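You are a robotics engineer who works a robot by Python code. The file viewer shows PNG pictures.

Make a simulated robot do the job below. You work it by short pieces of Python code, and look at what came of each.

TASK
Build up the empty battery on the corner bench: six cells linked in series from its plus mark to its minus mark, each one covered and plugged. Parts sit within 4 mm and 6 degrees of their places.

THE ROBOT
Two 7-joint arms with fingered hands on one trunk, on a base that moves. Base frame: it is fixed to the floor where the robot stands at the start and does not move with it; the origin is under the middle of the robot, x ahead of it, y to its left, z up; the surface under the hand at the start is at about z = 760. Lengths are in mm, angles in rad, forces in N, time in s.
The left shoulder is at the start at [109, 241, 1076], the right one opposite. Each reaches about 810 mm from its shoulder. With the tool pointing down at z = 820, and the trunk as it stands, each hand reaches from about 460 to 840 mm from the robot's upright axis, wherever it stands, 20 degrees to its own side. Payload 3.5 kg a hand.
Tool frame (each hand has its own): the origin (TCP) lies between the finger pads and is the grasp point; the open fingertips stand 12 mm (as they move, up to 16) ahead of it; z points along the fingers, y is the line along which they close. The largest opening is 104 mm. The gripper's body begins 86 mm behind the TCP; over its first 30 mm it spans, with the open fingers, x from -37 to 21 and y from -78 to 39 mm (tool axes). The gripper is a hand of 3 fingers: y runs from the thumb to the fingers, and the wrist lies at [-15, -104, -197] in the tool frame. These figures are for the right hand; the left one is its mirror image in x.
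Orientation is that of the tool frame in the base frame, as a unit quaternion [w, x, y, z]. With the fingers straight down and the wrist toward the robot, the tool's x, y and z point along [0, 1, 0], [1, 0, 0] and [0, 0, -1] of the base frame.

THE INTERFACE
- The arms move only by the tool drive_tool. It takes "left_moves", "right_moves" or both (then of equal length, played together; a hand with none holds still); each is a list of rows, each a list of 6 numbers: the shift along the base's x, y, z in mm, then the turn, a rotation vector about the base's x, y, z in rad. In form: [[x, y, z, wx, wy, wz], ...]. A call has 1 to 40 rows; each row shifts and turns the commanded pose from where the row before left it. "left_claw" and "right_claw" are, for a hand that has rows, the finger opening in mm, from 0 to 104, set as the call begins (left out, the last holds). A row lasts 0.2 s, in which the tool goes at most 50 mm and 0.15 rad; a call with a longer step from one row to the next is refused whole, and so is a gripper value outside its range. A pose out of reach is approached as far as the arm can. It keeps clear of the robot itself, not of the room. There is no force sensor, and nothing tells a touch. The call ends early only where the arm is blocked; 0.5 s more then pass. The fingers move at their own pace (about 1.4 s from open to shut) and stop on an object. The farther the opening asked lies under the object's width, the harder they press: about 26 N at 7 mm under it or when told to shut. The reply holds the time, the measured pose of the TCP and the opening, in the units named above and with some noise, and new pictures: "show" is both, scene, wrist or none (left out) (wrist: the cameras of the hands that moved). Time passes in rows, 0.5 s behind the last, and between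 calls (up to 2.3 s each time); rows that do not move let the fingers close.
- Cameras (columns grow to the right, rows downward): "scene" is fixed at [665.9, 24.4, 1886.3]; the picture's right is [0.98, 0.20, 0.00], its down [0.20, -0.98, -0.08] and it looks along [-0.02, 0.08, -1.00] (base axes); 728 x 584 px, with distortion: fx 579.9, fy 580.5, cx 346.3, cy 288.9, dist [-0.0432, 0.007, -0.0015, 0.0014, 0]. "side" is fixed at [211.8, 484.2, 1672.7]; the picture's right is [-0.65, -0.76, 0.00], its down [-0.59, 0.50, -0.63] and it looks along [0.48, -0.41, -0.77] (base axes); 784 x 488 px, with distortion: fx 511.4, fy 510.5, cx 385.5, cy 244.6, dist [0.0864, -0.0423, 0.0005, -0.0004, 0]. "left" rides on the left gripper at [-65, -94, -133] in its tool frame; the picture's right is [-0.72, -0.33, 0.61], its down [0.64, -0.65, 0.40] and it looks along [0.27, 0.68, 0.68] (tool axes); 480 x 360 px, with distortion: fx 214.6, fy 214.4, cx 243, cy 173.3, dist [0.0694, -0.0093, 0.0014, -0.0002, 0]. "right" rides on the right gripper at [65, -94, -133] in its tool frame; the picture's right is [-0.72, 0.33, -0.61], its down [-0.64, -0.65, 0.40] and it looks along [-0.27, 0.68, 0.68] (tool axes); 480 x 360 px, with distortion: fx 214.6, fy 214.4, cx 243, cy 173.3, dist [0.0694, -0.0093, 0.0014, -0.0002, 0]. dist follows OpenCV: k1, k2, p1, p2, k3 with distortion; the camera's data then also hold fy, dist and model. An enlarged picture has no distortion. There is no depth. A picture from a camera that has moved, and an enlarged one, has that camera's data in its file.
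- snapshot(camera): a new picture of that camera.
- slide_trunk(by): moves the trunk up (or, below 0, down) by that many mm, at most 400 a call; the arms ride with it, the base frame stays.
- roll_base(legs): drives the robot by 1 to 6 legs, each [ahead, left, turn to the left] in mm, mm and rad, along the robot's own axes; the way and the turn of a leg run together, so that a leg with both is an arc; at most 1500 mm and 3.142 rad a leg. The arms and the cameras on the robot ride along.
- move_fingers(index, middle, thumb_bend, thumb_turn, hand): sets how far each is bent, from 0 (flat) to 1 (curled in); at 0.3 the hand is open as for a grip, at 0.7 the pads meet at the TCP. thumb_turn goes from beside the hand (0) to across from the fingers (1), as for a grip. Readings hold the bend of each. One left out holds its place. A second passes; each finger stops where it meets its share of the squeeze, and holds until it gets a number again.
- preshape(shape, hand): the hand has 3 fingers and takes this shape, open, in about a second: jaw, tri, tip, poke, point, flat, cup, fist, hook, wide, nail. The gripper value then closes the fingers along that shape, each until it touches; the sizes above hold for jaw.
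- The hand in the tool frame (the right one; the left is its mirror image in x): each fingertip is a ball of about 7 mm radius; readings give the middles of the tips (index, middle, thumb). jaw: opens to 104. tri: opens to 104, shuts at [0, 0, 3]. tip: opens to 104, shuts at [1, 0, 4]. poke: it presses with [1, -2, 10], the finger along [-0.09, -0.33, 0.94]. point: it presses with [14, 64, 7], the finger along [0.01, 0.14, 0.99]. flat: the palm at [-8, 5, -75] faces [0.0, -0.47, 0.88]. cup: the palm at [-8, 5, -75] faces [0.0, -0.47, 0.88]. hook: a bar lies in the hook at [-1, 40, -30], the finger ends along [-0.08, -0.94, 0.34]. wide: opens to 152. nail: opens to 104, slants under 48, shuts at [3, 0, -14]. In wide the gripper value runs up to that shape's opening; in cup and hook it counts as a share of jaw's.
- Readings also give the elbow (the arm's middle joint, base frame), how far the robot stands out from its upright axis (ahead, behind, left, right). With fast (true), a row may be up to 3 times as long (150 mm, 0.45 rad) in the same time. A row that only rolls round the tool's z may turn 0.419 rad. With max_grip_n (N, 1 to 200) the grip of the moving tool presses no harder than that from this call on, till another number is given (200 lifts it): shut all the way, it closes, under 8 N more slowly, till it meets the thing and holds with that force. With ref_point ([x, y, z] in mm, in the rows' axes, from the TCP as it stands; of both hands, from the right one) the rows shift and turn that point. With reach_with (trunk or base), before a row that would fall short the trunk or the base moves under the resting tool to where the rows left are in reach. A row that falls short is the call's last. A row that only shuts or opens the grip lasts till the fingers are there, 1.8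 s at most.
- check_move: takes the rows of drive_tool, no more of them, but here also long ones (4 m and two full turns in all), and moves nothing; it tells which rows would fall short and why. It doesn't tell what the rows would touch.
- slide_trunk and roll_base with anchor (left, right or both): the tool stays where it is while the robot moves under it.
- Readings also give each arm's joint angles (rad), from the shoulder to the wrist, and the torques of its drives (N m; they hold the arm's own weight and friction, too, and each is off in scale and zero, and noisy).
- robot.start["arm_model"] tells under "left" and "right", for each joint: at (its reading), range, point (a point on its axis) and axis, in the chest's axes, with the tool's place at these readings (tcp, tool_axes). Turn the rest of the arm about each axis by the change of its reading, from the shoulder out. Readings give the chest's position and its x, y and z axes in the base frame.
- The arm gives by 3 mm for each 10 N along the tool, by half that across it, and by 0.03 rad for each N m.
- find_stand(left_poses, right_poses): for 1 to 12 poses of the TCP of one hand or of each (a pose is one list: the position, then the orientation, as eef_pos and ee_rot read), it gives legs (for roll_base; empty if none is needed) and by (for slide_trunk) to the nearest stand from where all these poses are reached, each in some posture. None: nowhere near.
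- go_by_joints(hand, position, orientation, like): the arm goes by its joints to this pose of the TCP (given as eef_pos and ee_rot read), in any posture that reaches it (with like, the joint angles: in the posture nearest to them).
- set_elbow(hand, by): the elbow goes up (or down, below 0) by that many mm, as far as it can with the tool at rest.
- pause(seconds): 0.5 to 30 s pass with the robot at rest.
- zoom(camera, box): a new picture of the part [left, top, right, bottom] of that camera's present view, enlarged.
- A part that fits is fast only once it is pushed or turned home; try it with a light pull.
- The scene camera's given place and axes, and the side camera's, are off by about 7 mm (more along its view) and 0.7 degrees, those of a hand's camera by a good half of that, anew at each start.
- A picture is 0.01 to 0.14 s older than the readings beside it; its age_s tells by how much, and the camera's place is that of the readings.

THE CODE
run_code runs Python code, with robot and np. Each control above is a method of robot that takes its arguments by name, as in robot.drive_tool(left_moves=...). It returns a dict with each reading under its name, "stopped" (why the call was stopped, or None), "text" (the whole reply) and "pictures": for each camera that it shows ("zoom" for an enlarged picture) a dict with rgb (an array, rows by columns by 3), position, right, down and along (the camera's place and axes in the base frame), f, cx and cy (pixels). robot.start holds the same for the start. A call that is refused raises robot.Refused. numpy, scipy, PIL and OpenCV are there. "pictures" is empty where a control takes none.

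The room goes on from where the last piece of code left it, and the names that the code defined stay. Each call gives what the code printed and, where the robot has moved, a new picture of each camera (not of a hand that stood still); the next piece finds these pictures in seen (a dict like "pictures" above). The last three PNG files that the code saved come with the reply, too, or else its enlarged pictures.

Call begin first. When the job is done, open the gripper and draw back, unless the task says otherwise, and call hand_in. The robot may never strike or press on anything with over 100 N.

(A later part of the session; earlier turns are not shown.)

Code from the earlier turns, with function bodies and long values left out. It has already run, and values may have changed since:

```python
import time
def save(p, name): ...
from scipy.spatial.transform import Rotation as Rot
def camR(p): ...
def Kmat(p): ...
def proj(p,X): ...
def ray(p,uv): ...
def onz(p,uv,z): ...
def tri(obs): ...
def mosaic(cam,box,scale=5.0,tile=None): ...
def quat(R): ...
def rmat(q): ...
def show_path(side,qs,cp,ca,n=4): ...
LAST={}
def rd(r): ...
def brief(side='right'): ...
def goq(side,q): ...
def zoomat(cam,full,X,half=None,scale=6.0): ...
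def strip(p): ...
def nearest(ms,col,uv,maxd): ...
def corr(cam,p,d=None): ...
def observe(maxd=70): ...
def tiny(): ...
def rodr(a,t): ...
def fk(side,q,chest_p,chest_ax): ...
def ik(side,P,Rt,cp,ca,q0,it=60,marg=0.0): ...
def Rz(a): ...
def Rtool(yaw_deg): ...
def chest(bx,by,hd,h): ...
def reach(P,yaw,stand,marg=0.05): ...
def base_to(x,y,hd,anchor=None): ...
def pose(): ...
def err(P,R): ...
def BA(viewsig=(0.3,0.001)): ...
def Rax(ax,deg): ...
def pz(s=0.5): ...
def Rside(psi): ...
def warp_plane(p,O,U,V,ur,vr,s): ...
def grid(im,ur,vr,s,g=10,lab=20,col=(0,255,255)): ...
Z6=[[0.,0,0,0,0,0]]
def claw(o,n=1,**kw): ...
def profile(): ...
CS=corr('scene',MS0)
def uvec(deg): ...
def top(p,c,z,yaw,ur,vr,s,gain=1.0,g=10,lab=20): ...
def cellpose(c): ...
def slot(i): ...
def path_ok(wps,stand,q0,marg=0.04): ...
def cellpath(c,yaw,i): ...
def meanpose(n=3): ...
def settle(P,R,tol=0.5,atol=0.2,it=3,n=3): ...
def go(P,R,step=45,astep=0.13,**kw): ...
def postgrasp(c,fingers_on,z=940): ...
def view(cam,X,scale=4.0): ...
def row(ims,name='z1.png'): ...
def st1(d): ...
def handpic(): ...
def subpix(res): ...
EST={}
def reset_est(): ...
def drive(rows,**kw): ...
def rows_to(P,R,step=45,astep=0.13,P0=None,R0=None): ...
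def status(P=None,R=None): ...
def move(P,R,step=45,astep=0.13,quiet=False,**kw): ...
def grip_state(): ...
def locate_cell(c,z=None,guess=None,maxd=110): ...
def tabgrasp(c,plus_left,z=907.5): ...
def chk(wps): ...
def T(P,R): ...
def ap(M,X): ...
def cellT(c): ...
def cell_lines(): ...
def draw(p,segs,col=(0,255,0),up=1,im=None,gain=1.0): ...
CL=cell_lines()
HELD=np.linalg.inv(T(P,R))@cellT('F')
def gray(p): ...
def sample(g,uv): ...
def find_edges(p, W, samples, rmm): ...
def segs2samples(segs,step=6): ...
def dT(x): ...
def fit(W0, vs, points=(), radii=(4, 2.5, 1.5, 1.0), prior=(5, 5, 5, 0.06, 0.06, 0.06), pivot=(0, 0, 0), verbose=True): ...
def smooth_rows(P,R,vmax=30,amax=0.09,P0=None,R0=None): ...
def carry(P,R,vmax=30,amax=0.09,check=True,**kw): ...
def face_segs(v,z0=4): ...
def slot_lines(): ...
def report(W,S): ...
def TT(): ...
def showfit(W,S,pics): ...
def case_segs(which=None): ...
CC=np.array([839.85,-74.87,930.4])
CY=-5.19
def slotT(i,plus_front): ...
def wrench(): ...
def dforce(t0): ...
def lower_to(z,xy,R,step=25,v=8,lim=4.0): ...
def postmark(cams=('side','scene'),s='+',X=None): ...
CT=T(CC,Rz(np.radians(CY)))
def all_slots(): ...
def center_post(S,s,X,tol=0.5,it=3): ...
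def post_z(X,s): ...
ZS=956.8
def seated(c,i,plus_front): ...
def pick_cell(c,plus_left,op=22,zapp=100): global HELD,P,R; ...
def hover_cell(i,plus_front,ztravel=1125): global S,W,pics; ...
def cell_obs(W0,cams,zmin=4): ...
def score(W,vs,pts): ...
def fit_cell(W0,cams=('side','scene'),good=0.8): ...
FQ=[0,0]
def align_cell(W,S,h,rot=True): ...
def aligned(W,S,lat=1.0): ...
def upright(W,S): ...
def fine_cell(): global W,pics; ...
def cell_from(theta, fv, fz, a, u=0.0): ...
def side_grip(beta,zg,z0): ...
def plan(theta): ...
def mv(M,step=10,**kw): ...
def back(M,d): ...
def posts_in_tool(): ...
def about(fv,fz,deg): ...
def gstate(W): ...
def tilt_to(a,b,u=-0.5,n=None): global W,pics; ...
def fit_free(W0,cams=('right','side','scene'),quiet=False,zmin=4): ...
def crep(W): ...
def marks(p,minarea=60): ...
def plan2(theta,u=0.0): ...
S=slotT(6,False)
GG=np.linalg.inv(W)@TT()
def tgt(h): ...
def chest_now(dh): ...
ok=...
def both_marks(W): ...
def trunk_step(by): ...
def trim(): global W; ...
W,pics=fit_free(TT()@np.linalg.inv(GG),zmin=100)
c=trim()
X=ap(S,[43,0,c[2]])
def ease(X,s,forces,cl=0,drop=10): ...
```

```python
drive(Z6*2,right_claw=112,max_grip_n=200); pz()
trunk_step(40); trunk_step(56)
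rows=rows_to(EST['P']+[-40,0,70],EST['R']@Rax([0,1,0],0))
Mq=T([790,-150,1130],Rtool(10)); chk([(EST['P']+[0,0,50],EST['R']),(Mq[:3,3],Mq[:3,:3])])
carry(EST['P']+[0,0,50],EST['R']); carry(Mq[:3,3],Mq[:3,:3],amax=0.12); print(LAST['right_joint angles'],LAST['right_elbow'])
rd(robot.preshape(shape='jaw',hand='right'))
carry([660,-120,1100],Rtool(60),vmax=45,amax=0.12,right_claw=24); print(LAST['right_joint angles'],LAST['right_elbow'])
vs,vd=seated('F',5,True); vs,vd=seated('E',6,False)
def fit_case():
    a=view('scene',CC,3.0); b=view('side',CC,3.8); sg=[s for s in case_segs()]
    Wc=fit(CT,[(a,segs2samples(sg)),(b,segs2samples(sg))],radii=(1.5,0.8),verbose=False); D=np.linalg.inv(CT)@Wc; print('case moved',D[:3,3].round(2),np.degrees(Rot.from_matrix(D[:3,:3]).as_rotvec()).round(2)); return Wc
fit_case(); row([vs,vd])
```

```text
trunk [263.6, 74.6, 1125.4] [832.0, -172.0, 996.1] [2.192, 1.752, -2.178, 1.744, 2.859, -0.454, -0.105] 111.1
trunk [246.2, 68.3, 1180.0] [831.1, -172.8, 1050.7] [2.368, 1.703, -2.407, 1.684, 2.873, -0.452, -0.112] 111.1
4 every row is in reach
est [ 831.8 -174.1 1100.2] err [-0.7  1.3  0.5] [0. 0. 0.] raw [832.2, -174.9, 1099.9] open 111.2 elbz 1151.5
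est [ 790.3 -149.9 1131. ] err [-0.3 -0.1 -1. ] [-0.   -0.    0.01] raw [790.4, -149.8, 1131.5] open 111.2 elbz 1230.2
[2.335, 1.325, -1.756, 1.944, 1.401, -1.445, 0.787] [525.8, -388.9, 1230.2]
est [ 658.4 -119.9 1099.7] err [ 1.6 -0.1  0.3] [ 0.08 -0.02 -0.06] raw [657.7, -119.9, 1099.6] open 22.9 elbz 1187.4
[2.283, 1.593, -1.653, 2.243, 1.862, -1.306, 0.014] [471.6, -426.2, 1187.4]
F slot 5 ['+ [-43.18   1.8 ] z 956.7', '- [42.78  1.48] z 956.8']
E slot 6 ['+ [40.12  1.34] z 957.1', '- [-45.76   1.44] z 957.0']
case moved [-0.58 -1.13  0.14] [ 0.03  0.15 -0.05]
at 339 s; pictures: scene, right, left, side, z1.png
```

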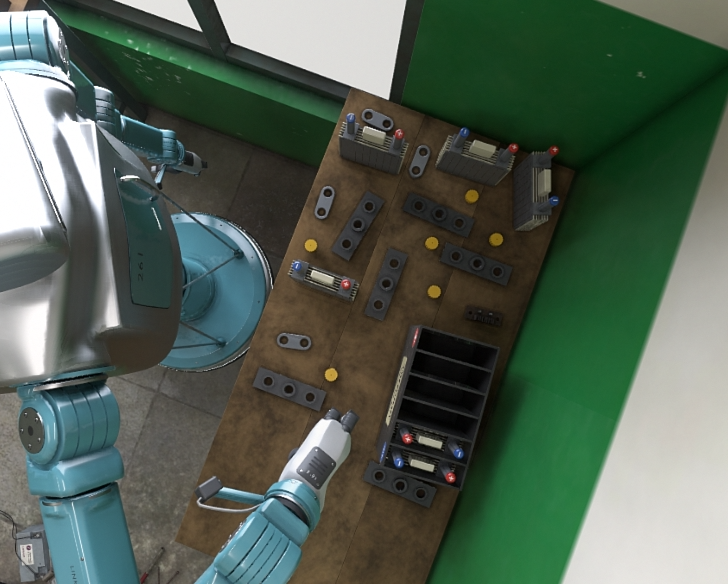

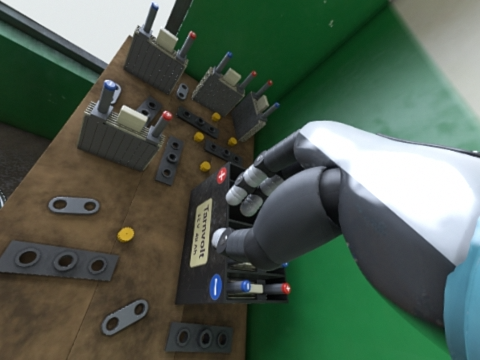

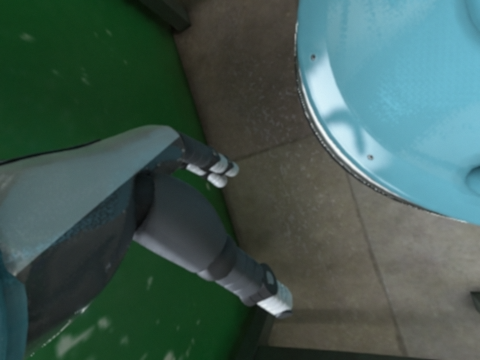

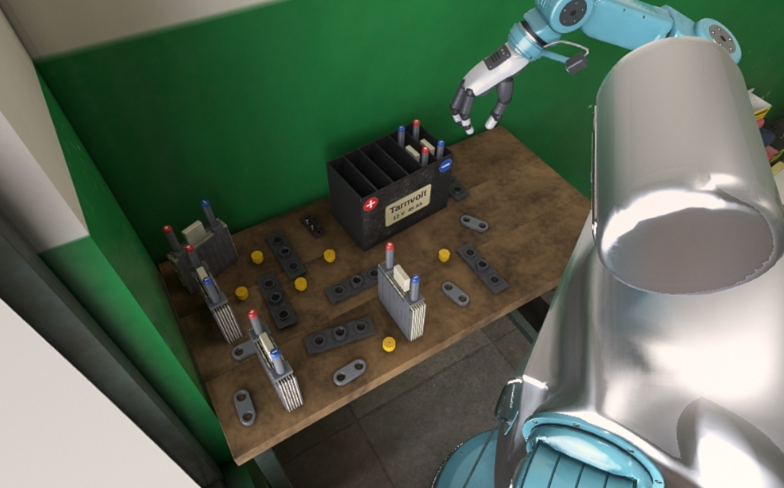

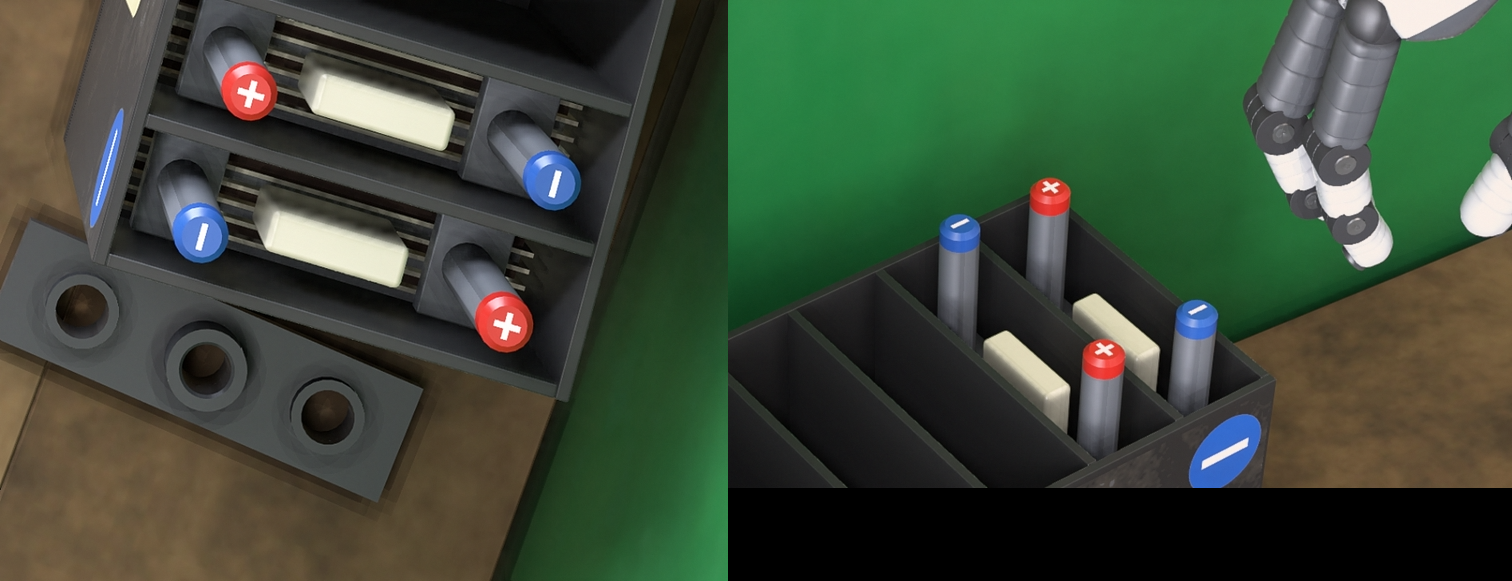

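```python
def goj(P,R,like):
    qn,ok=ik('right',np.array(P,float),R,LAST['chest position'],LAST['chest axes'],like,marg=0.05)
    q0=np.array(LAST['right_joint angles']); zs=[];xs=[]
    for s in np.linspace(0,1,9):
        p,_,pts,_=fk('right',q0*(1-s)+qn*s,LAST['chest position'],LAST['chest axes']); zs.append(p[2]); xs.append(p[:2].round().tolist())
    print('goj',ok,qn.round(2),'min z',round(min(zs)),xs[::2])
    if not ok or min(zs)<1010: raise RuntimeError('path')
    rd(robot.go_by_joints(hand='right',position=list(map(float,P)),orientation=quat(R),like=list(map(float,qn)))); reset_est(); print(LAST['right_joint angles'],LAST['right_elbow'])
goj([620,90,1110],Rtool(80),[1.4,0.8,-0.8,1.9,1.5,-1.5,-0.1])
locate_cell('D')
ims=[]
for X in (ap(CT,[-40,100,0]),ap(CT,[40,-100,0])):
    v=view('scene',X,6); ims+=[top(v,X,930.4,CY,(-35,35),(-30,30),5,1.6),top(CS,X,930.4,CY,(-35,35),(-30,30),5,1.6)]
row(ims)
P,R=tabgrasp('D',False,899.5); Pn=np.array([690,-10,899.5])
chk([(P+[0,0,80],R),(P,R),(P+[0,0,40],R),(Pn+[0,0,40],Rtool(130)),(Pn+[0,0,40],Rtool(172)),(Pn,Rtool(172)),(Pn+[0,0,100],Rtool(172)),(Pn+[0,0,100],Rtool(80)),(Pn+[0,0,100],Rtool(-8)),(Pn,Rtool(-8)),(Pn+[0,0,220],Rtool(-8)),(np.r_[slot(3)[:2],1120],Rtool(85)),(np.r_[slot(3)[:2],937],Rtool(85))])
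```

```text
goj True [ 1.48  0.72 -0.79  2.15  1.55 -1.57  0.31] min z 1101 [[659.0, -120.0], [667.0, -81.0], [663.0, -26.0], [646.0, 35.0], [620.0, 90.0]]
[1.484, 0.714, -0.782, 2.143, 1.552, -1.587, 0.312] [637.8, -237.0, 1139.6]
D [605.34 104.32 948.  ] -9.318370945126146 span 85.98
26 every row is in reach
at 341 s; pictures: scene, right, side, z1.png
```

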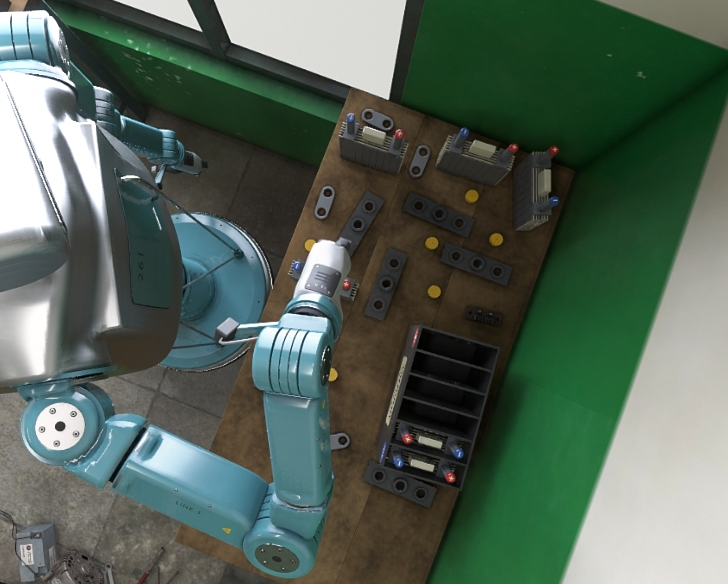

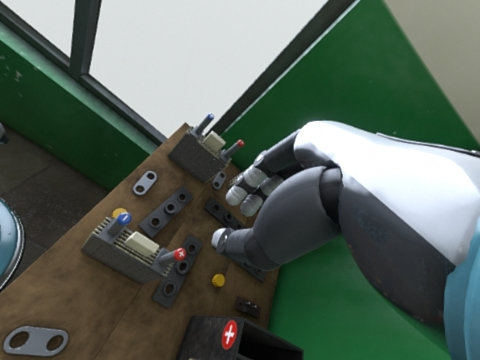

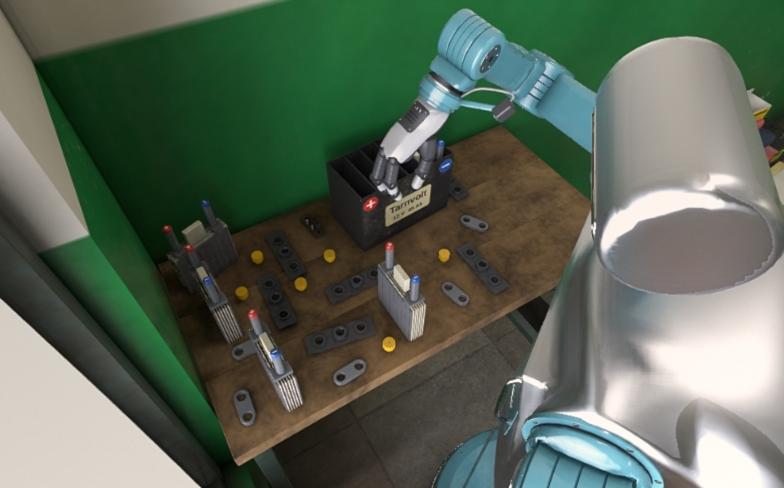

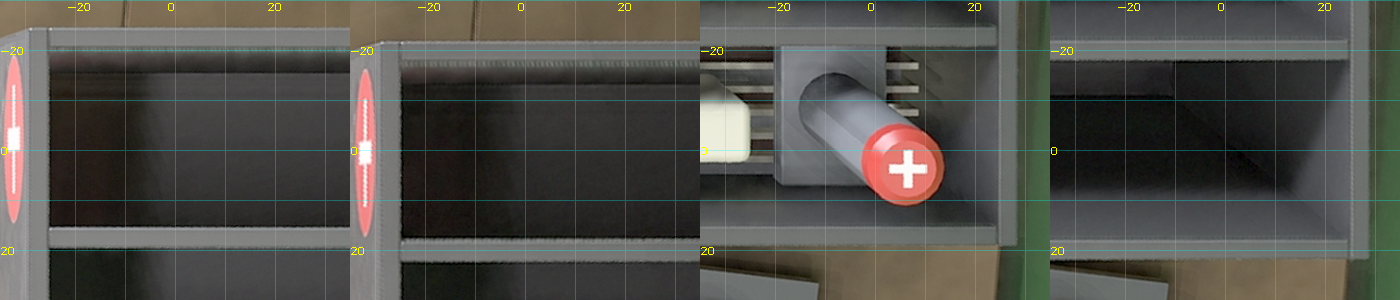

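```python
def fit_case(W0=None,update=True):
    global CT,CC,CY
    W0=CT if W0 is None else W0
    vs=[(view('scene',ap(W0,[0,vv,0]),5.5),segs2samples(case_segs())) for vv in (-65,65)]
    best=None
    for dv in (0,2,-2):
        Wc=fit(W0@T([0,dv,0],np.eye(3)),vs,radii=(1.5,0.8),verbose=False,prior=(3,3,0.01,1e-4,1e-4,.02)); sc=score(Wc,vs,[])[0]
        if best is None or sc>best[0]: best=(sc,Wc)
    Wc=best[1]; D=np.linalg.inv(CT)@Wc; print('case score %.2f moved'%best[0],D[:3,3].round(2),np.degrees(Rot.from_matrix(D[:3,:3]).as_rotvec())[2].round(2))
    if update:
        CC=np.r_[Wc[:2,3],930.4]; CY=np.degrees(np.arctan2(Wc[1,0],Wc[0,0])); CT=T(CC,Rz(np.radians(CY))); print(CC,CY)
fit_case(CT@T([-0.3,2.7,0],np.eye(3))); seated('F',5,True); seated('E',6,False)
ZG=899.5
def pick_cell(c,plus_left,op=22,zapp=110):
    global HELD,P,R
    P,R=tabgrasp(c,plus_left,ZG); P=P+R@np.array([0,0.6,0])
    carry(P+[0,0,zapp],R,vmax=45,amax=0.12,right_claw=op,max_grip_n=200); move(P+[0,0,50],R,step=20,quiet=True); move(P+[0,0,25],R,step=10,quiet=True)
    if np.abs(P+[0,0,25]-EST['P']).max()>1.0: move(P+[0,0,24],R,quiet=True)
    move(P+[0,0,10],R,step=5,quiet=True); move(P,R,step=5)
    if np.abs(P-EST['P']).max()>1.5: raise RuntimeError('off')
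    HELD=np.linalg.inv(TT())@cellT(c)
    drive(Z6*3,right_claw=0,max_grip_n=6); pz(); o1=LAST['right_opening']; drive(Z6*3,right_claw=0,max_grip_n=200); pz(); print('open',o1,LAST['right_opening'])
    if not 3<LAST['right_opening']<11: raise RuntimeError('grip')
    t0=wrench()[0]; drive([[0,0,3.,0,0,0]]*6); pz(1); reset_est(); print('load',dforce(t0).round(1)); status(); grip_state()
    if LAST['right_opening']<3: raise RuntimeError('lost')
def held_check():
    W,ph=fit_cell(TT()@HELD,cams=('right',)); H=np.linalg.inv(TT())@W; print('slip %.1f'%(ap(H,[0,0,140])[2]-ap(HELD,[0,0,140])[2]),'tilt',np.degrees(W[2,:2]).round(2)); return W
pick_cell('D',False); held_check()
carry(np.r_[P[:2],ZG+40],R,vmax=15)
Pn=np.array([690,-10,ZG]); carry(Pn+[0,0,40],Rtool(172),vmax=20,amax=0.07); carry(Pn+[0,0,10],Rtool(172),vmax=8); pz(); W=held_check(); print(W[:3,3])
row([view('side',Pn-[0,0,60],4),view('scene',Pn-[0,0,60],4)])
```

```text
case score 0.59 moved [-0.35  2.68 -0.  ] -0.06
[839.74 -72.16 930.4 ] -5.253005987161344
F slot 5 ['+ [-42.76  -0.96] z nan', '- [43.21 -1.16] z nan']
E slot 6 ['+ [40.65 -1.29] z nan', '- [-45.28  -1.3 ] z 956.9']
est [ 603.5  103.5 1008.7] err [0.8 1.6 0.8] [ 0.02  0.24 -0.18] raw [603.2, 102.8, 1008.4] open 22.0 elbz 1083.4
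est [604.2 105.2 899.8] err [ 0.  -0.1 -0.3] [-0.14 -0.08  0.08] raw [604.2, 105.4, 900.4] open 22.0 elbz 1032.5
open 7.2 4.8
load [-0.3  2.7 11.9]
est [604.1 104.9 917.2] raw [604.1, 104.9, 917.2] open 4.6 elbz 1038.6
open 4.6 [0.68, 0.68, 0.66, 1.0] [[5.7, 9.1, 4.6], [-11.2, 9.3, 4.6], [0.0, -11.3, 2.2]] tq [10.35, 1.88, 8.01, 4.68, -0.06, 2.38, 0.03]
  fit ('right',) score 0.97 pt 0.4 n 1 slip 1.4 tilt [-0.42 -1.45]
est [605.1 104.8 939.6] err [-0.9  0.3 -0.1] [-0.12  0.07 -0.14] raw [605.8, 104.5, 939.6] open 4.6 elbz 1046.0
est [689.7  -8.8 939.3] err [ 0.3 -1.2  0.2] [-0.12 -0.1  -0.09] raw [689.6, -8.2, 939.2] open 3.8 elbz 1119.6
est [690.3 -10.5 909.6] err [-0.3  0.5 -0.1] [-0.09 -0.08 -0.07] raw [690.5, -10.9, 909.6] open 4.5 elbz 1107.8
  fit ('right',) score 0.97 pt 0.1 n 1 slip 0.9 tilt [-0.5  -1.37]
[694.23 -11.86 769.81]
at 362 s; pictures: scene, right, side, z1.png
```

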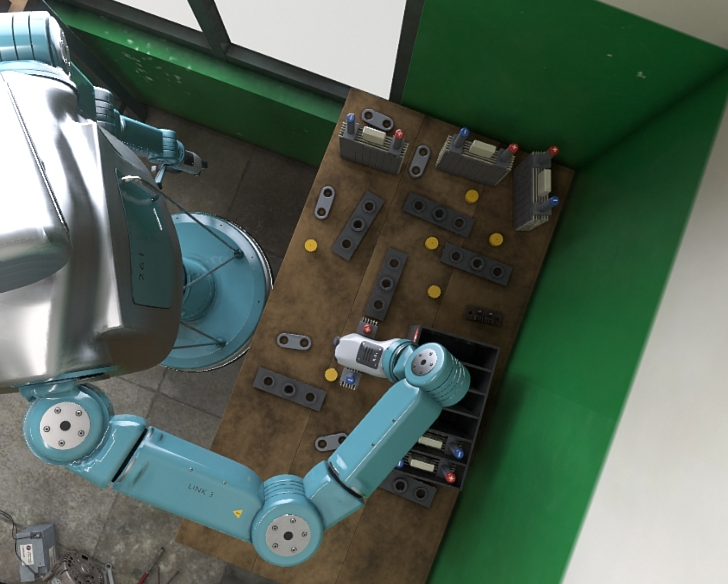

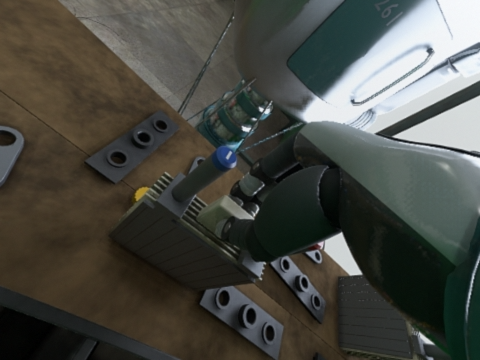

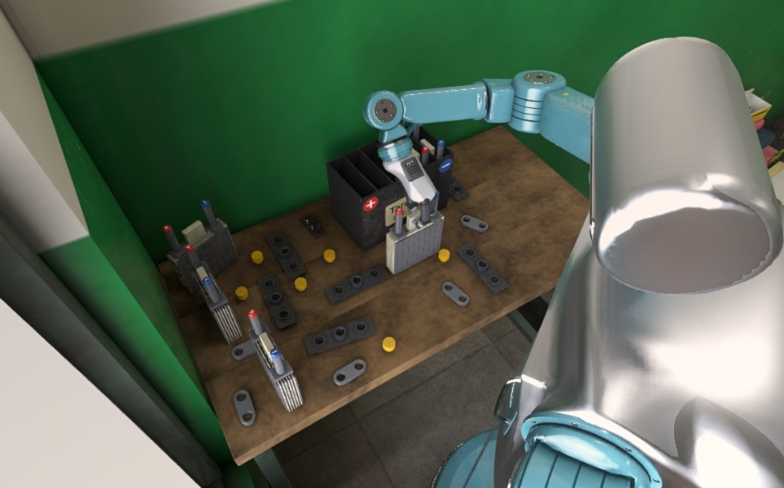

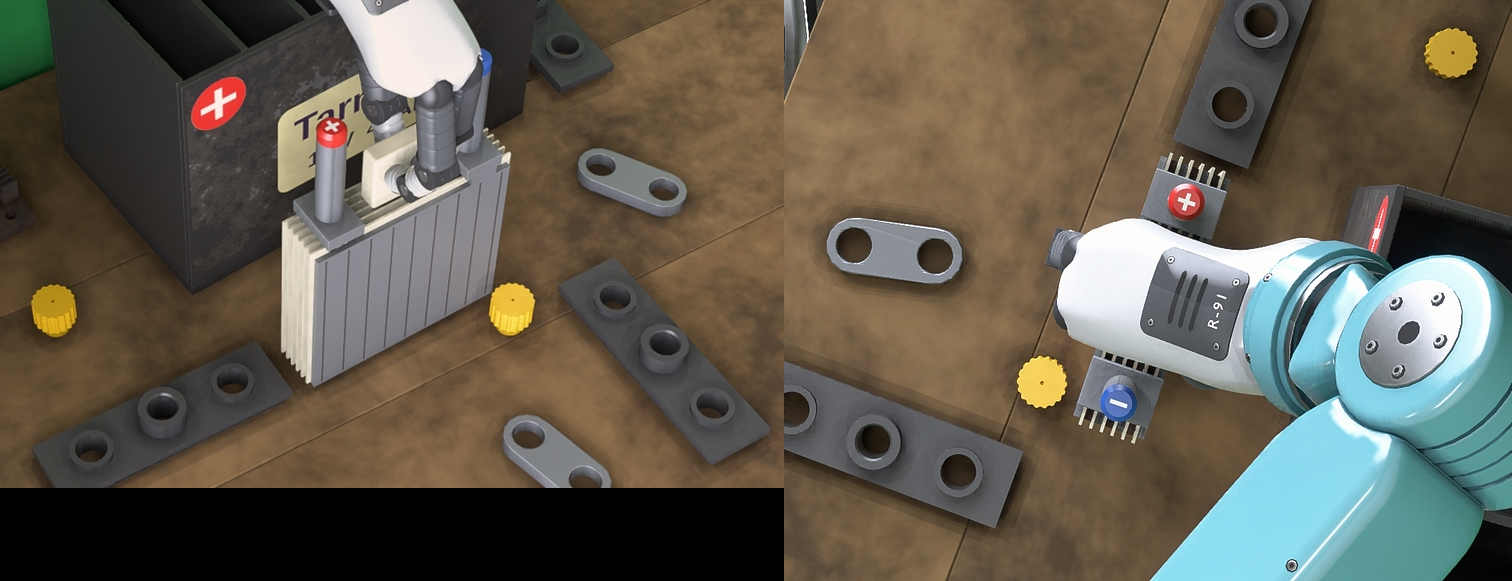

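```python
Pn=Pn+[4,-3,0]; move(Pn+[0,0,6],Rtool(172),step=3); t0=wrench()[0]
for i in range(8):
    drive([[0,0,-1.5,0,0,0]]); f=dforce(t0); print(EST['P'][2].round(1),f.round(1))
    if f[2]<-5: break
drive(Z6*2,right_claw=0,max_grip_n=10); drive(Z6*2,right_claw=0,max_grip_n=3); drive(Z6*2,right_claw=24); pz(); reset_est(); status()
Pc=EST['P'].copy(); move(Pc+[0,0,30],EST['R'],step=10,quiet=True); move(Pc+[0,0,110],EST['R'],quiet=True)
carry([700,-130,1050],Rtool(80),vmax=45,amax=0.13)
v=locate_cell('D',guess=Pn)
print(LAST['right_joint angles'])
P,R=tabgrasp('D',True,ZG)
chk([(P+[0,0,110],R),(P,R),(np.r_[P[:2],1120],R),(np.r_[slot(3)[:2],1120],Rtool(85)),(np.r_[slot(3)[:2],937],Rtool(85))])
row([v])
```

```text
est [693.  -13.2 906.2] err [ 1.   0.2 -0.7] [ 0.07  0.13 -0.05] raw [691.5, -13.4, 907.3] open 4.5 elbz 1106.8
905.3 [-0.6  0.7  0.2]
903.8 [-0.4  0.5 -0.1]
902.4 [-0.1  0.6 -0.7]
901.5 [ 0.2 -0.1 -3.4]
900.3 [-0.8 -1.1 -4.8]
899.5 [-0.4  0.5 -8.4]
est [692.1 -13.2 897.9] raw [692.1, -13.2, 897.9] open 22.8 elbz 1105.2
est [ 700.8 -130.3 1049.9] err [-0.8  0.3  0.1] [-0.16  0.01  0.22] raw [701.2, -130.5, 1049.8] open 22.8 elbz 1181.8
D [697.27 -14.35 948.  ] 81.52745775408243 span 85.94
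[1.674, 1.518, -1.285, 1.983, 2.014, -1.239, -0.583]
13 every row is in reach
at 377 s; pictures: scene, right, side, z1.png
```

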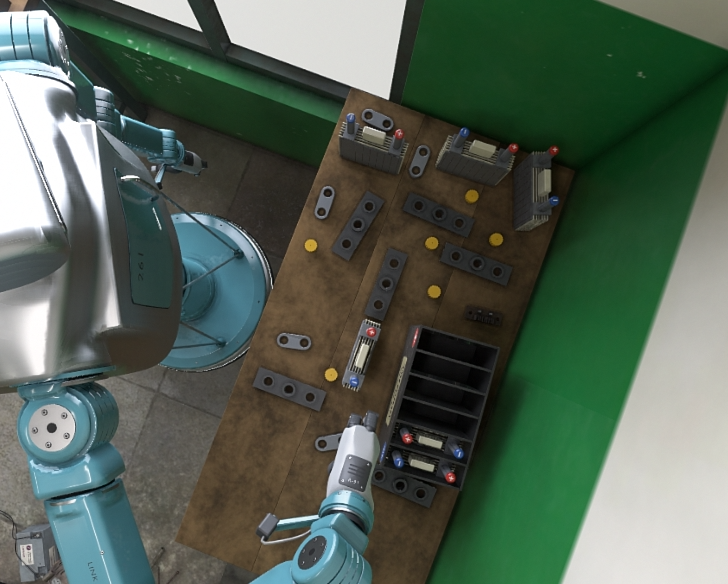

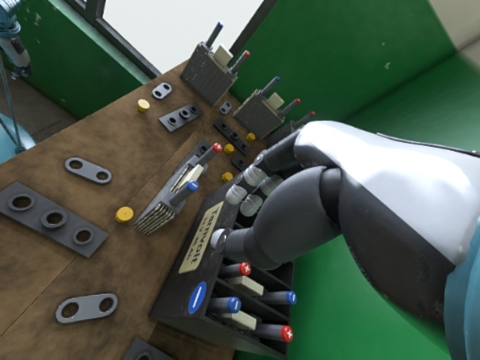

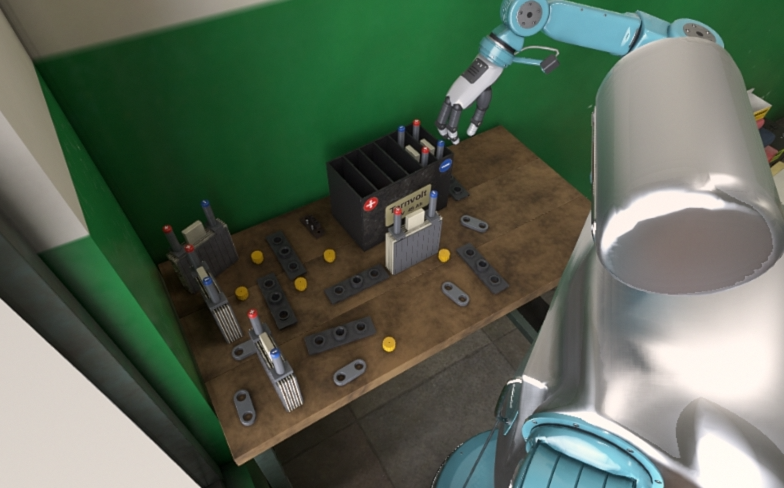

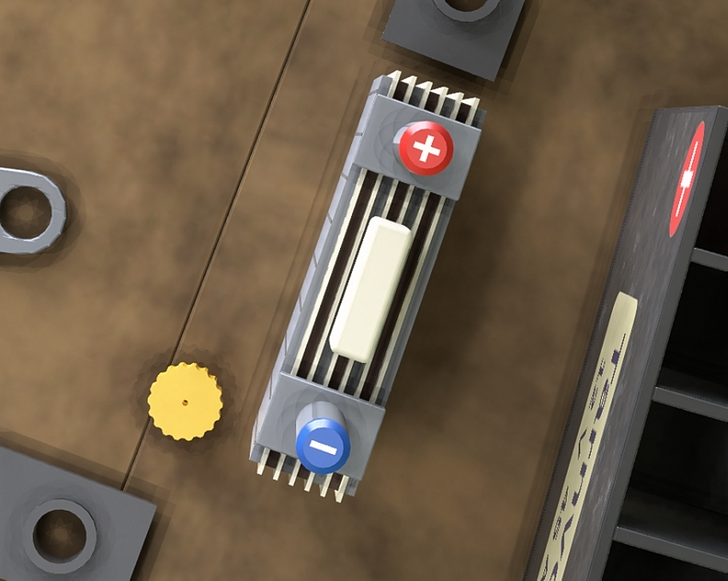

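```python
def tabgrasp(c,plus_left,z=899.5):
    m,yw=cellpose(c); yw=yw-90 if plus_left else yw+90
    R=Rtool(yw); return np.r_[m[:2],z]-R@np.array([-1.2,0,0]),R@Rax([1,0,0],-4)
def slip_of(W): return ap(np.linalg.inv(TT())@W,[0,0,140])[2]-ap(HELD,[0,0,140])[2]
def align_cell(W,S,h,yaw=True):
    D=np.linalg.inv(S)@W; a=np.arctan2(D[1,0],D[0,0]); a=a if (yaw and abs(a)>np.radians(0.3)) else 0.0
    Rt=Rz(-a); g=W[:3,3]; sh=ap(S,[0,0,h])-g; Wn=T(g+sh,Rt@W[:3,:3])
    drive(smooth_rows(g+Rt@(EST['P']-g)+sh,Rt@EST['R'],vmax=4,amax=0.01)); pz(0.6)
    return look_cell(Wn,S)
def look_cell(Wn,S):
    Wh,_=fit_cell(Wn,cams=('right',)); q0=list(FQ); W,pics=fit_cell(Wh); report(W,S); print('      hand-cam foot',(np.linalg.inv(S)@Wh)[:3,3].round(1),'slip %.1f'%slip_of(Wh))
    if q0[0]<0.8 or FQ[0]<0.6 or np.abs(W[:3,3]-Wh[:3,3]).max()>2.5: raise RuntimeError('poor fit')
    if slip_of(Wh)>6: raise RuntimeError('slipping')
    return W,pics
def hover_cell(i,plus_front,ztravel=1118):
    global S,W,pics
    S=slotT(i,plus_front); G=S@T([0,0,14],np.eye(3))@np.linalg.inv(HELD)
    if EST['P'][2]<ztravel-5: carry(np.r_[EST['P'][:2],ztravel],EST['R'])
    carry(np.r_[G[:2,3],ztravel],G[:3,:3]); carry(G[:3,3],G[:3,:3],vmax=8); pz(0.6)
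    W,pics=look_cell(TT()@HELD,S)
    for j in range(3):
        W,pics=align_cell(W,S,5)
        if aligned(W,S,1.2): return True
    return False
pick_cell('D',True); held_check()
ok=hover_cell(3,True); print(ok); showfit(W,S,pics)
```

```text
est [ 698.5  -13.4 1009.6] err [-0.5  0.2 -0. ] [ 0.2   0.08 -0.24] raw [698.7, -13.5, 1009.6] open 21.7 elbz 1176.5
est [698.  -13.4 899.3] err [0.1 0.2 0.2] [ 0.01 -0.04 -0.07] raw [697.9, -13.7, 899.0] open 21.7 elbz 1128.0
open 5.9 3.6
load [ 2.3 -0.1 10.2]
est [698.4 -14.4 916.4] raw [698.4, -14.4, 916.4] open 2.7 elbz 1133.9
open 2.7 [0.68, 0.68, 0.67, 1.0] [[6.7, 8.7, 5.2], [-10.4, 9.7, 4.0], [0.4, -12.3, 3.2]] tq [11.19, 1.82, 8.01, 1.73, -1.89, -0.5, 0.08]
Traceback (most recent call last):
  File "code66", line 26, in <module>
    pick_cell('D',True); held_check()
    ~~~~~~~~~^^^^^^^^^^
  File "code64", line 26, in pick_cell
    if LAST['right_opening']<3: raise RuntimeError('lost')
                                ^^^^^^^^^^^^^^^^^^^^^^^^^^
RuntimeError: lost
at 390 s; pictures: scene, right, side
```

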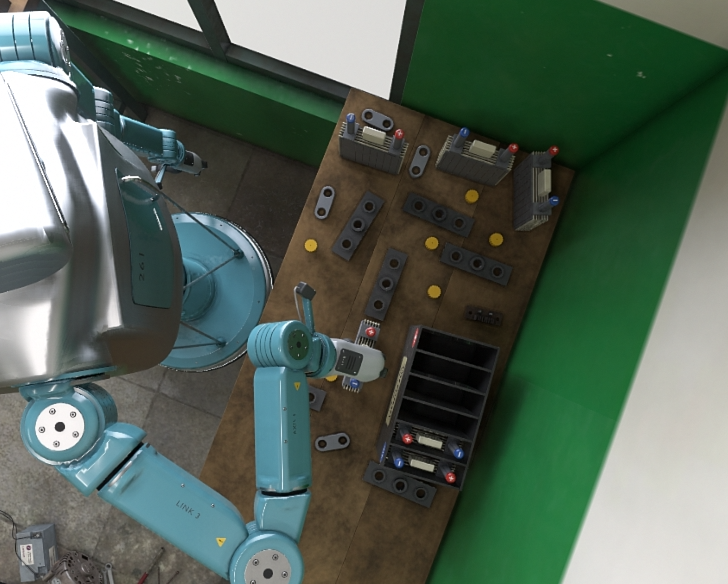

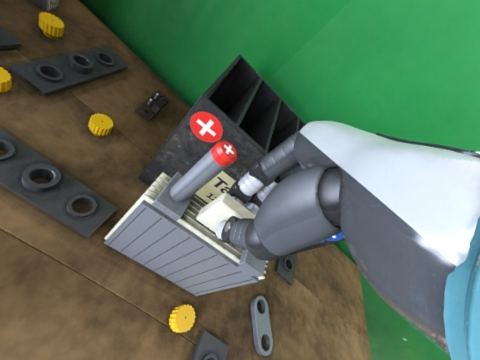

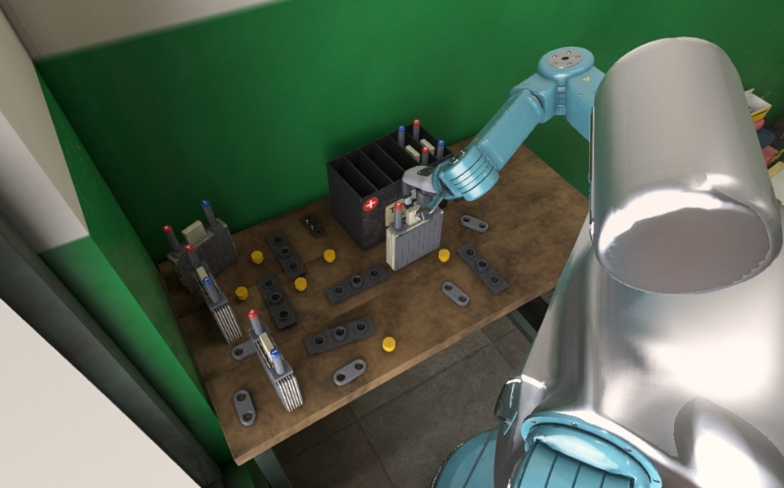

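```python
import inspect
def tipgap(): f=np.array(LAST['right_fingertips']); return f[:2,1].mean()-f[2,1]
def pick_cell(c,plus_left,op=22,zapp=110):
    global HELD,P,R
    P,R=tabgrasp(c,plus_left,ZG); P=P+R@np.array([0,0.8,0])
    carry(P+[0,0,zapp],R,vmax=45,amax=0.12,right_claw=op,max_grip_n=200); move(P+[0,0,50],R,step=20,quiet=True); move(P+[0,0,25],R,step=10,quiet=True)
    if np.abs(P+[0,0,25]-EST['P']).max()>1.0: move(P+[0,0,24],R,quiet=True)
    move(P+[0,0,10],R,step=5,quiet=True); move(P,R,step=5)
    if np.abs(P-EST['P']).max()>1.5: raise RuntimeError('off')
    HELD=np.linalg.inv(TT())@cellT(c)
    drive(Z6*3,right_claw=0,max_grip_n=6); pz(); drive(Z6*3,right_claw=0,max_grip_n=200); pz(); print('tipgap',tipgap())
    if not 18<tipgap()<26: raise RuntimeError('grip')
    t0=wrench()[0]; drive([[0,0,3.,0,0,0]]*6); pz(1); reset_est(); print('load',dforce(t0).round(1)); status(); grip_state()
    if tipgap()<17: raise RuntimeError('lost')
W=held_check()
if slip_of(W)<4:
    ok=hover_cell(3,True); print(ok); showfit(W,S,pics)
```

```text
fit ('right',) score 1.00 pt 0.3 n 1 slip -0.4 tilt [-0.38  0.12]
est [ 698.   -13.5 1117.6] err [ 0.4 -0.9  0.4] [-0.   -0.12 -0.23] raw [697.9, -13.1, 1117.5] open 2.7 elbz 1281.4
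est [ 840.5  -51.8 1119.1] err [ 0.1  0.2 -1.1] [-0.11  0.03 -0.09] raw [840.4, -51.9, 1119.6] open 2.3 elbz 1221.3
est [ 839.8  -51.4 1082.5] err [ 0.8 -0.2  0.3] [-0.15  0.08  0.06] raw [839.1, -51.3, 1082.2] open 2.0 elbz 1209.6
  fit ('right',) score 1.00 pt 0.4 n 1   fit ('side', 'scene') score 0.95 pt 1.5 n 2 cell in slot frame: bottom [ 2.56  1.42 11.32] top [  1.67   2.36 198.32] rot [-0.29 -0.27  0.65]
      hand-cam foot [ 2.4  3.6 11.9] slip 1.6
  fit ('right',) score 1.00 pt 0.5 n 1   fit ('side', 'scene') score 0.95 pt 1.4 n 2 cell in slot frame: bottom [-0.46  0.95  4.44] top [ -1.54   1.4  191.43] rot [-0.13 -0.33 -0.3 ]
      hand-cam foot [-0.5 -0.3  5.4] slip 1.8
  fit ('right',) score 1.00 pt 0.4 n 1   fit ('side', 'scene') score 0.95 pt 1.4 n 2 cell in slot frame: bottom [0.29 0.12 5.2 ] top [ -1.64   0.95 192.19] rot [-0.25 -0.59  0.22]
      hand-cam foot [1.2 0.9 7. ] slip 0.0
True
at 404 s; pictures: scene, right, side, z1.png
```

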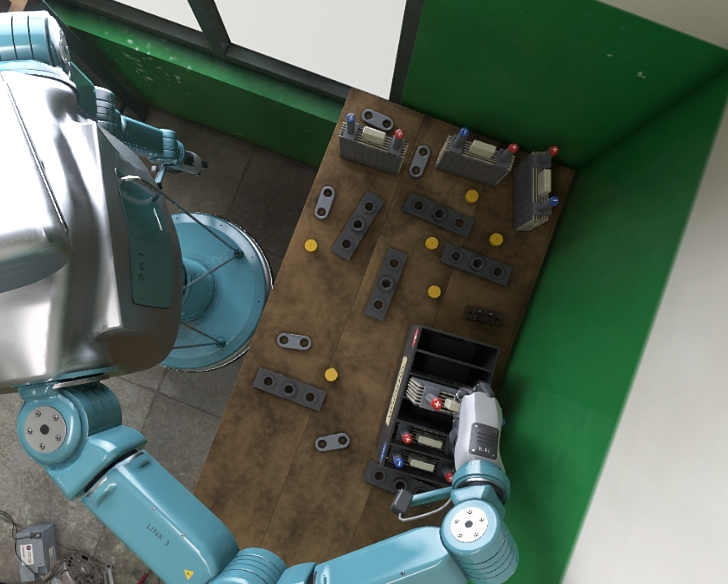

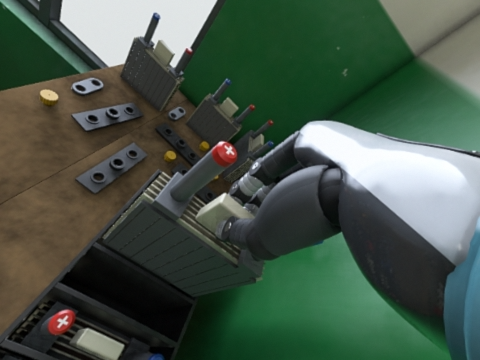

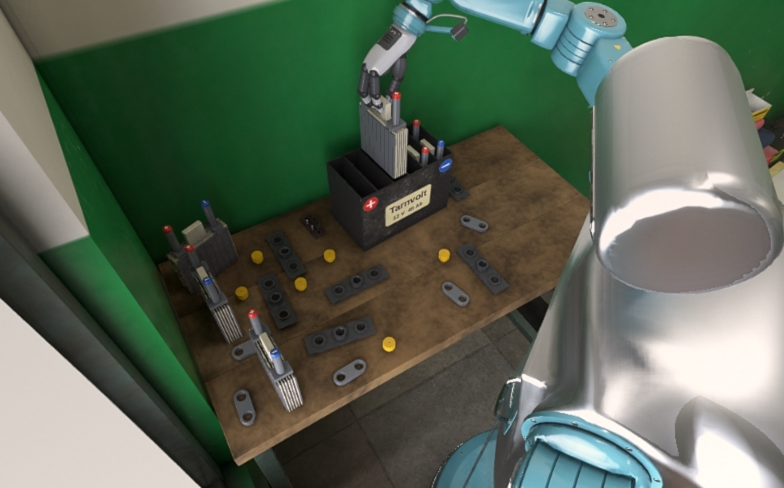

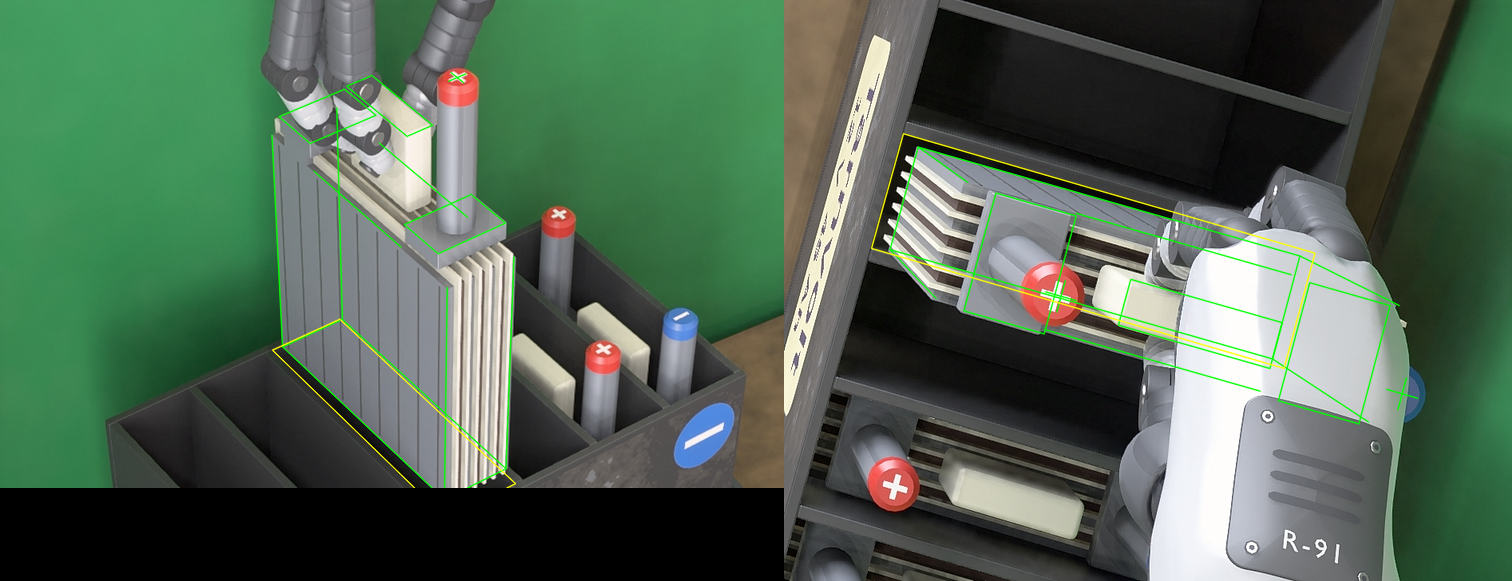

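```python
def insert_cell(c,i,plus_front):
    H=np.linalg.inv(TT())@W; s='+' if plus_front else '-'; u=43 if plus_front else -43
    xy=EST['P'][:2].copy(); RI=EST['R'].copy(); t0=wrench()[0]; z0=EST['P'][2]
    for j in range(4):
        drive([[0,0,-1.6,0,0,0]]*2); f=dforce(t0)
        if f[2]<-4.5: drive([[0,0,3,0,0,0]]*2); raise RuntimeError('foot caught %s'%f)
    print('entered',(z0-EST['P'][2]).round(1),f.round(1))
    if not lower_to(990,xy,RI,step=40,v=9,lim=5): raise RuntimeError('resist')
    X=center_post(S,s,ap(TT()@H,[u,0,187]),tol=0.8,it=2); xy=EST['P'][:2].copy(); z1=EST['P'][2]
    if not lower_to(943,xy,RI,step=50,v=8,lim=5): raise RuntimeError('resist')
    X=center_post(S,s,X-[0,0,z1-EST['P'][2]],tol=0.6,it=3); z1=EST['P'][2]
    drive([[0,0,(938.5-z1)/3,0,0,0]]*3); X=X-[0,0,z1-EST['P'][2]]; status()
    ease(X,s,[22,19,17,16,15]+list(np.arange(14.5,3,-0.4)))
    reset_est(); move(EST['P']+[0,0,15],RI,step=8,quiet=True); move(EST['P']+[0,0,90],RI,quiet=True,right_claw=22,max_grip_n=200)
insert_cell('D',3,True)
carry([700,130,1070],Rtool(70),vmax=45); print(LAST['right_joint angles'])
fit_case(); vs,vd=seated('D',3,True); row([vs,vd])
```

```text
entered 12.2 [-1.3 -1.7  0.5]
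z [ 842.7  -49.7 1023.4] dF [-1.2 -1.5  1.5]
z [842.6 -49.8 989.5] dF [-1.1  0.5 -0.7]
post [ -0.02   1.03 107.12] [0.22 0.22]
post [  0.16   0.31 107.43] [0.22 0.22]
z [841.9 -49.  942.9] dF [-1.2 -1.6  1. ]
post [ 0.43 -0.06 59.38] [0.12 0.12]
est [841.4 -48.7 938.3] raw [840.7, -48.4, 938.0] open 2.2 elbz 1151.5
22.0:985.2 19.0:982.7 17.0:982.5 16.0:983.2 15.0:981.9 14.5:957.3 
est [ 699.2  129.5 1069.9] err [0.8 0.5 0.1] [ 0.08 -0.01  0.19] raw [698.8, 129.3, 1069.8] open 20.2 elbz 1243.4
[2.012, 0.766, -1.639, 1.902, 1.62, -1.012, 0.325]
case score 0.55 moved [ 0.02 -0.   -0.  ] 0.01
[839.76 -72.17 930.4 ] -5.24724379420404
D slot 3 ['+ [-42.05   0.71] z 956.5', '- [43.91  0.21] z nan']
at 423 s; pictures: scene, right, side, z1.png
```

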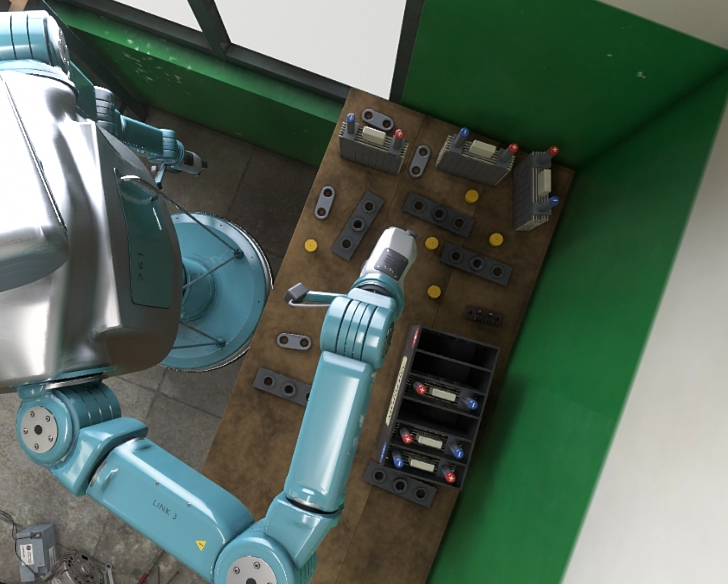

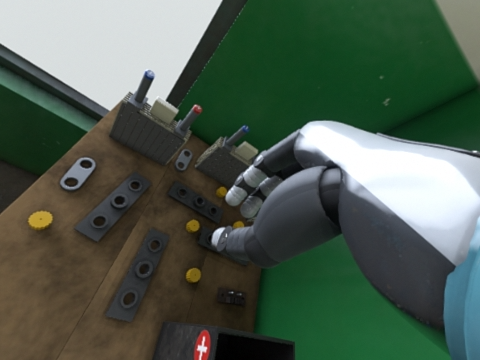

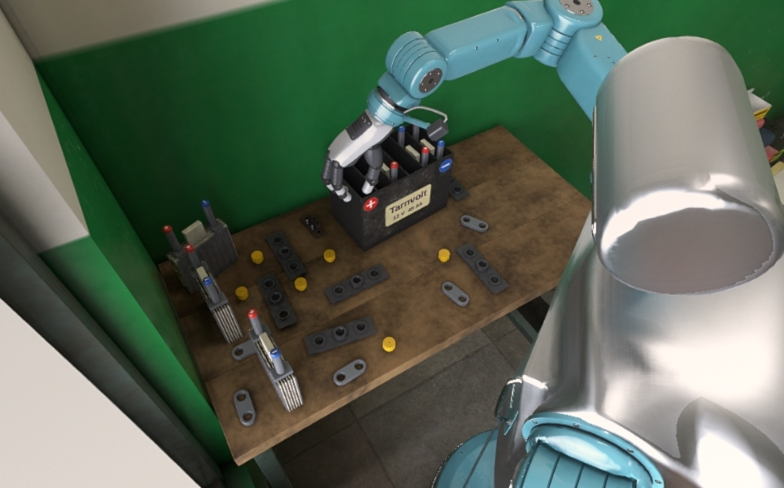

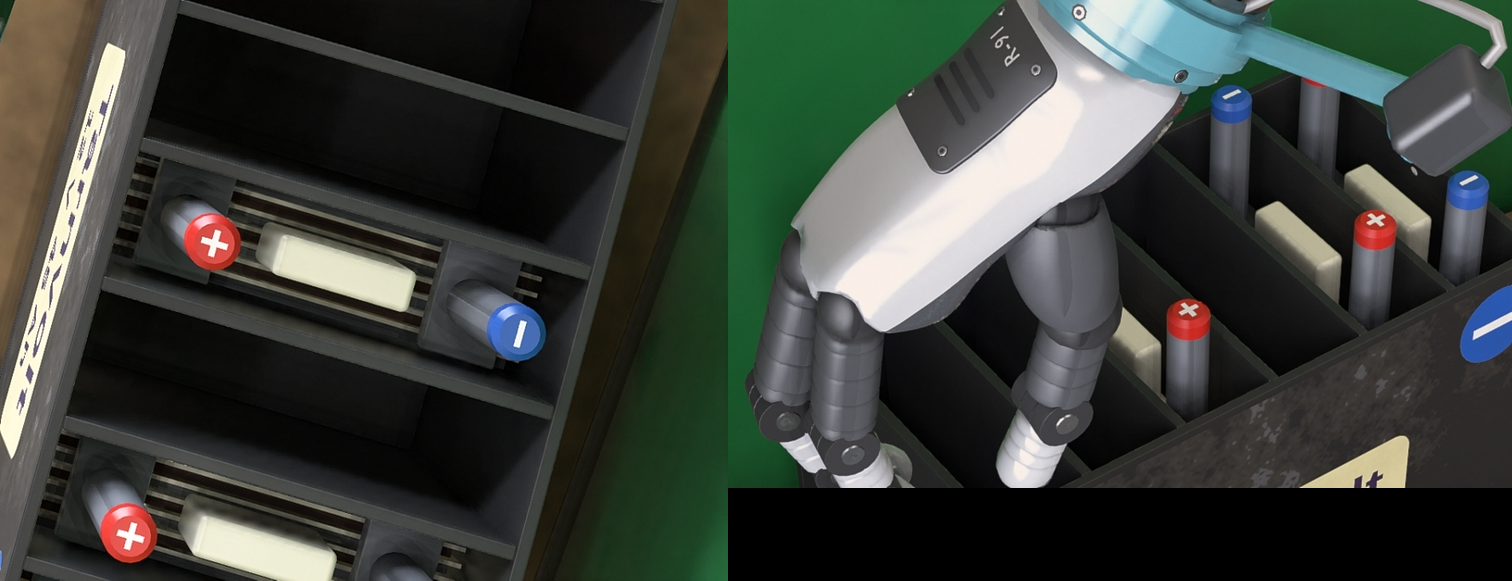

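```python
def cellpath(c,yaw,i):
    m,_=cellpose(c); s=slot(i)
    return [([700,130,1070],70),([m[0],m[1],1010],yaw),([m[0],m[1],899],yaw),([m[0],m[1],1118],yaw),([s[0],s[1],1118],85),([s[0],s[1],937],85)]
q0=[1.5,0.7,-1.0,1.9,1.5,-1.3,0.2]
t0=time.time()
for stand in [(270,80,.5,100),(270,80,.7,100),(290,100,.7,100),(290,130,.6,100),(290,150,.7,100),(290,150,.7,50),(300,170,.6,100),(280,120,.85,100),(280,120,.85,50)]:
    print(stand,[path_ok(cellpath(*a),stand,q0,marg=0.12) for a in (('A',82,4),('B',83,2),('C',9.5,1))])
print(time.time()-t0)
print(LAST['left_eef_pos'],LAST['left_elbow'],LAST['stands out'])
```

```text
(270, 80, 0.5, 100) ['ok1069', 'ok1093', 'seg2']
(270, 80, 0.7, 100) ['start', 'start', 'start']
(290, 100, 0.7, 100) ['start', 'start', 'start']
(290, 130, 0.6, 100) ['start', 'start', 'start']
(290, 150, 0.7, 100) ['start', 'start', 'start']
(290, 150, 0.7, 50) ['start', 'start', 'start']
(300, 170, 0.6, 100) ['start', 'start', 'start']
(280, 120, 0.85, 100) ['start', 'start', 'start']
(280, 120, 0.85, 50) ['start', 'start', 'start']
1.4396424293518066
[134.9, 356.3, 383.3] [130.2, 317.2, 876.4] [552.0, 240.0, 341.0, 492.0]
at 423 s; pictures: none, as the robot has not moved
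```

```python
def best_path(wps,stand,marg=0.1):
    o=None
    for q0 in ([1.5,0.7,-1.0,1.5,1.5,-1.3,0.2],[1.9,0.6,-1.5,1.2,1.2,-1.3,0.8],[1.2,0.4,-0.6,1.0,1.2,-1.5,0.3]):
        o=path_ok(wps,stand,q0,marg)
        if o.startswith('ok'): return o
    return o
t0=time.time()
for stand in [(270,80,.5,100),(270,80,.7,100),(290,100,.6,100),(290,100,.7,100),(290,130,.6,100),(290,150,.7,100),(300,170,.6,100),(280,120,.85,100),(290,130,.6,150),(290,130,.7,150)]:
    print(stand,[best_path(cellpath(*a)[1:],stand) for a in (('A',82,4),('B',83,2),('C',9.5,1))])
print(time.time()-t0)
```

```text
(270, 80, 0.5, 100) ['ok1075', 'ok1093', 'seg1']
(270, 80, 0.7, 100) ['ok1072', 'ok1082', 'ok1108']
(290, 100, 0.6, 100) ['ok1071', 'ok1080', 'ok1107']
(290, 100, 0.7, 100) ['ok1071', 'ok1079', 'ok1103']
(290, 130, 0.6, 100) ['ok1068', 'ok1077', 'ok1103']
(290, 150, 0.7, 100) ['ok1067', 'ok1079', 'ok1101']
(300, 170, 0.6, 100) ['ok1063', 'ok1075', 'ok1100']
(280, 120, 0.85, 100) ['ok1075', 'ok1089', 'ok1104']
(290, 130, 0.6, 150) ['ok1095', 'ok1108', 'ok1132']
(290, 130, 0.7, 150) ['ok1097', 'ok1110', 'ok1130']
0.83133864402771
at 423 s; pictures: none, as the robot has not moved
```

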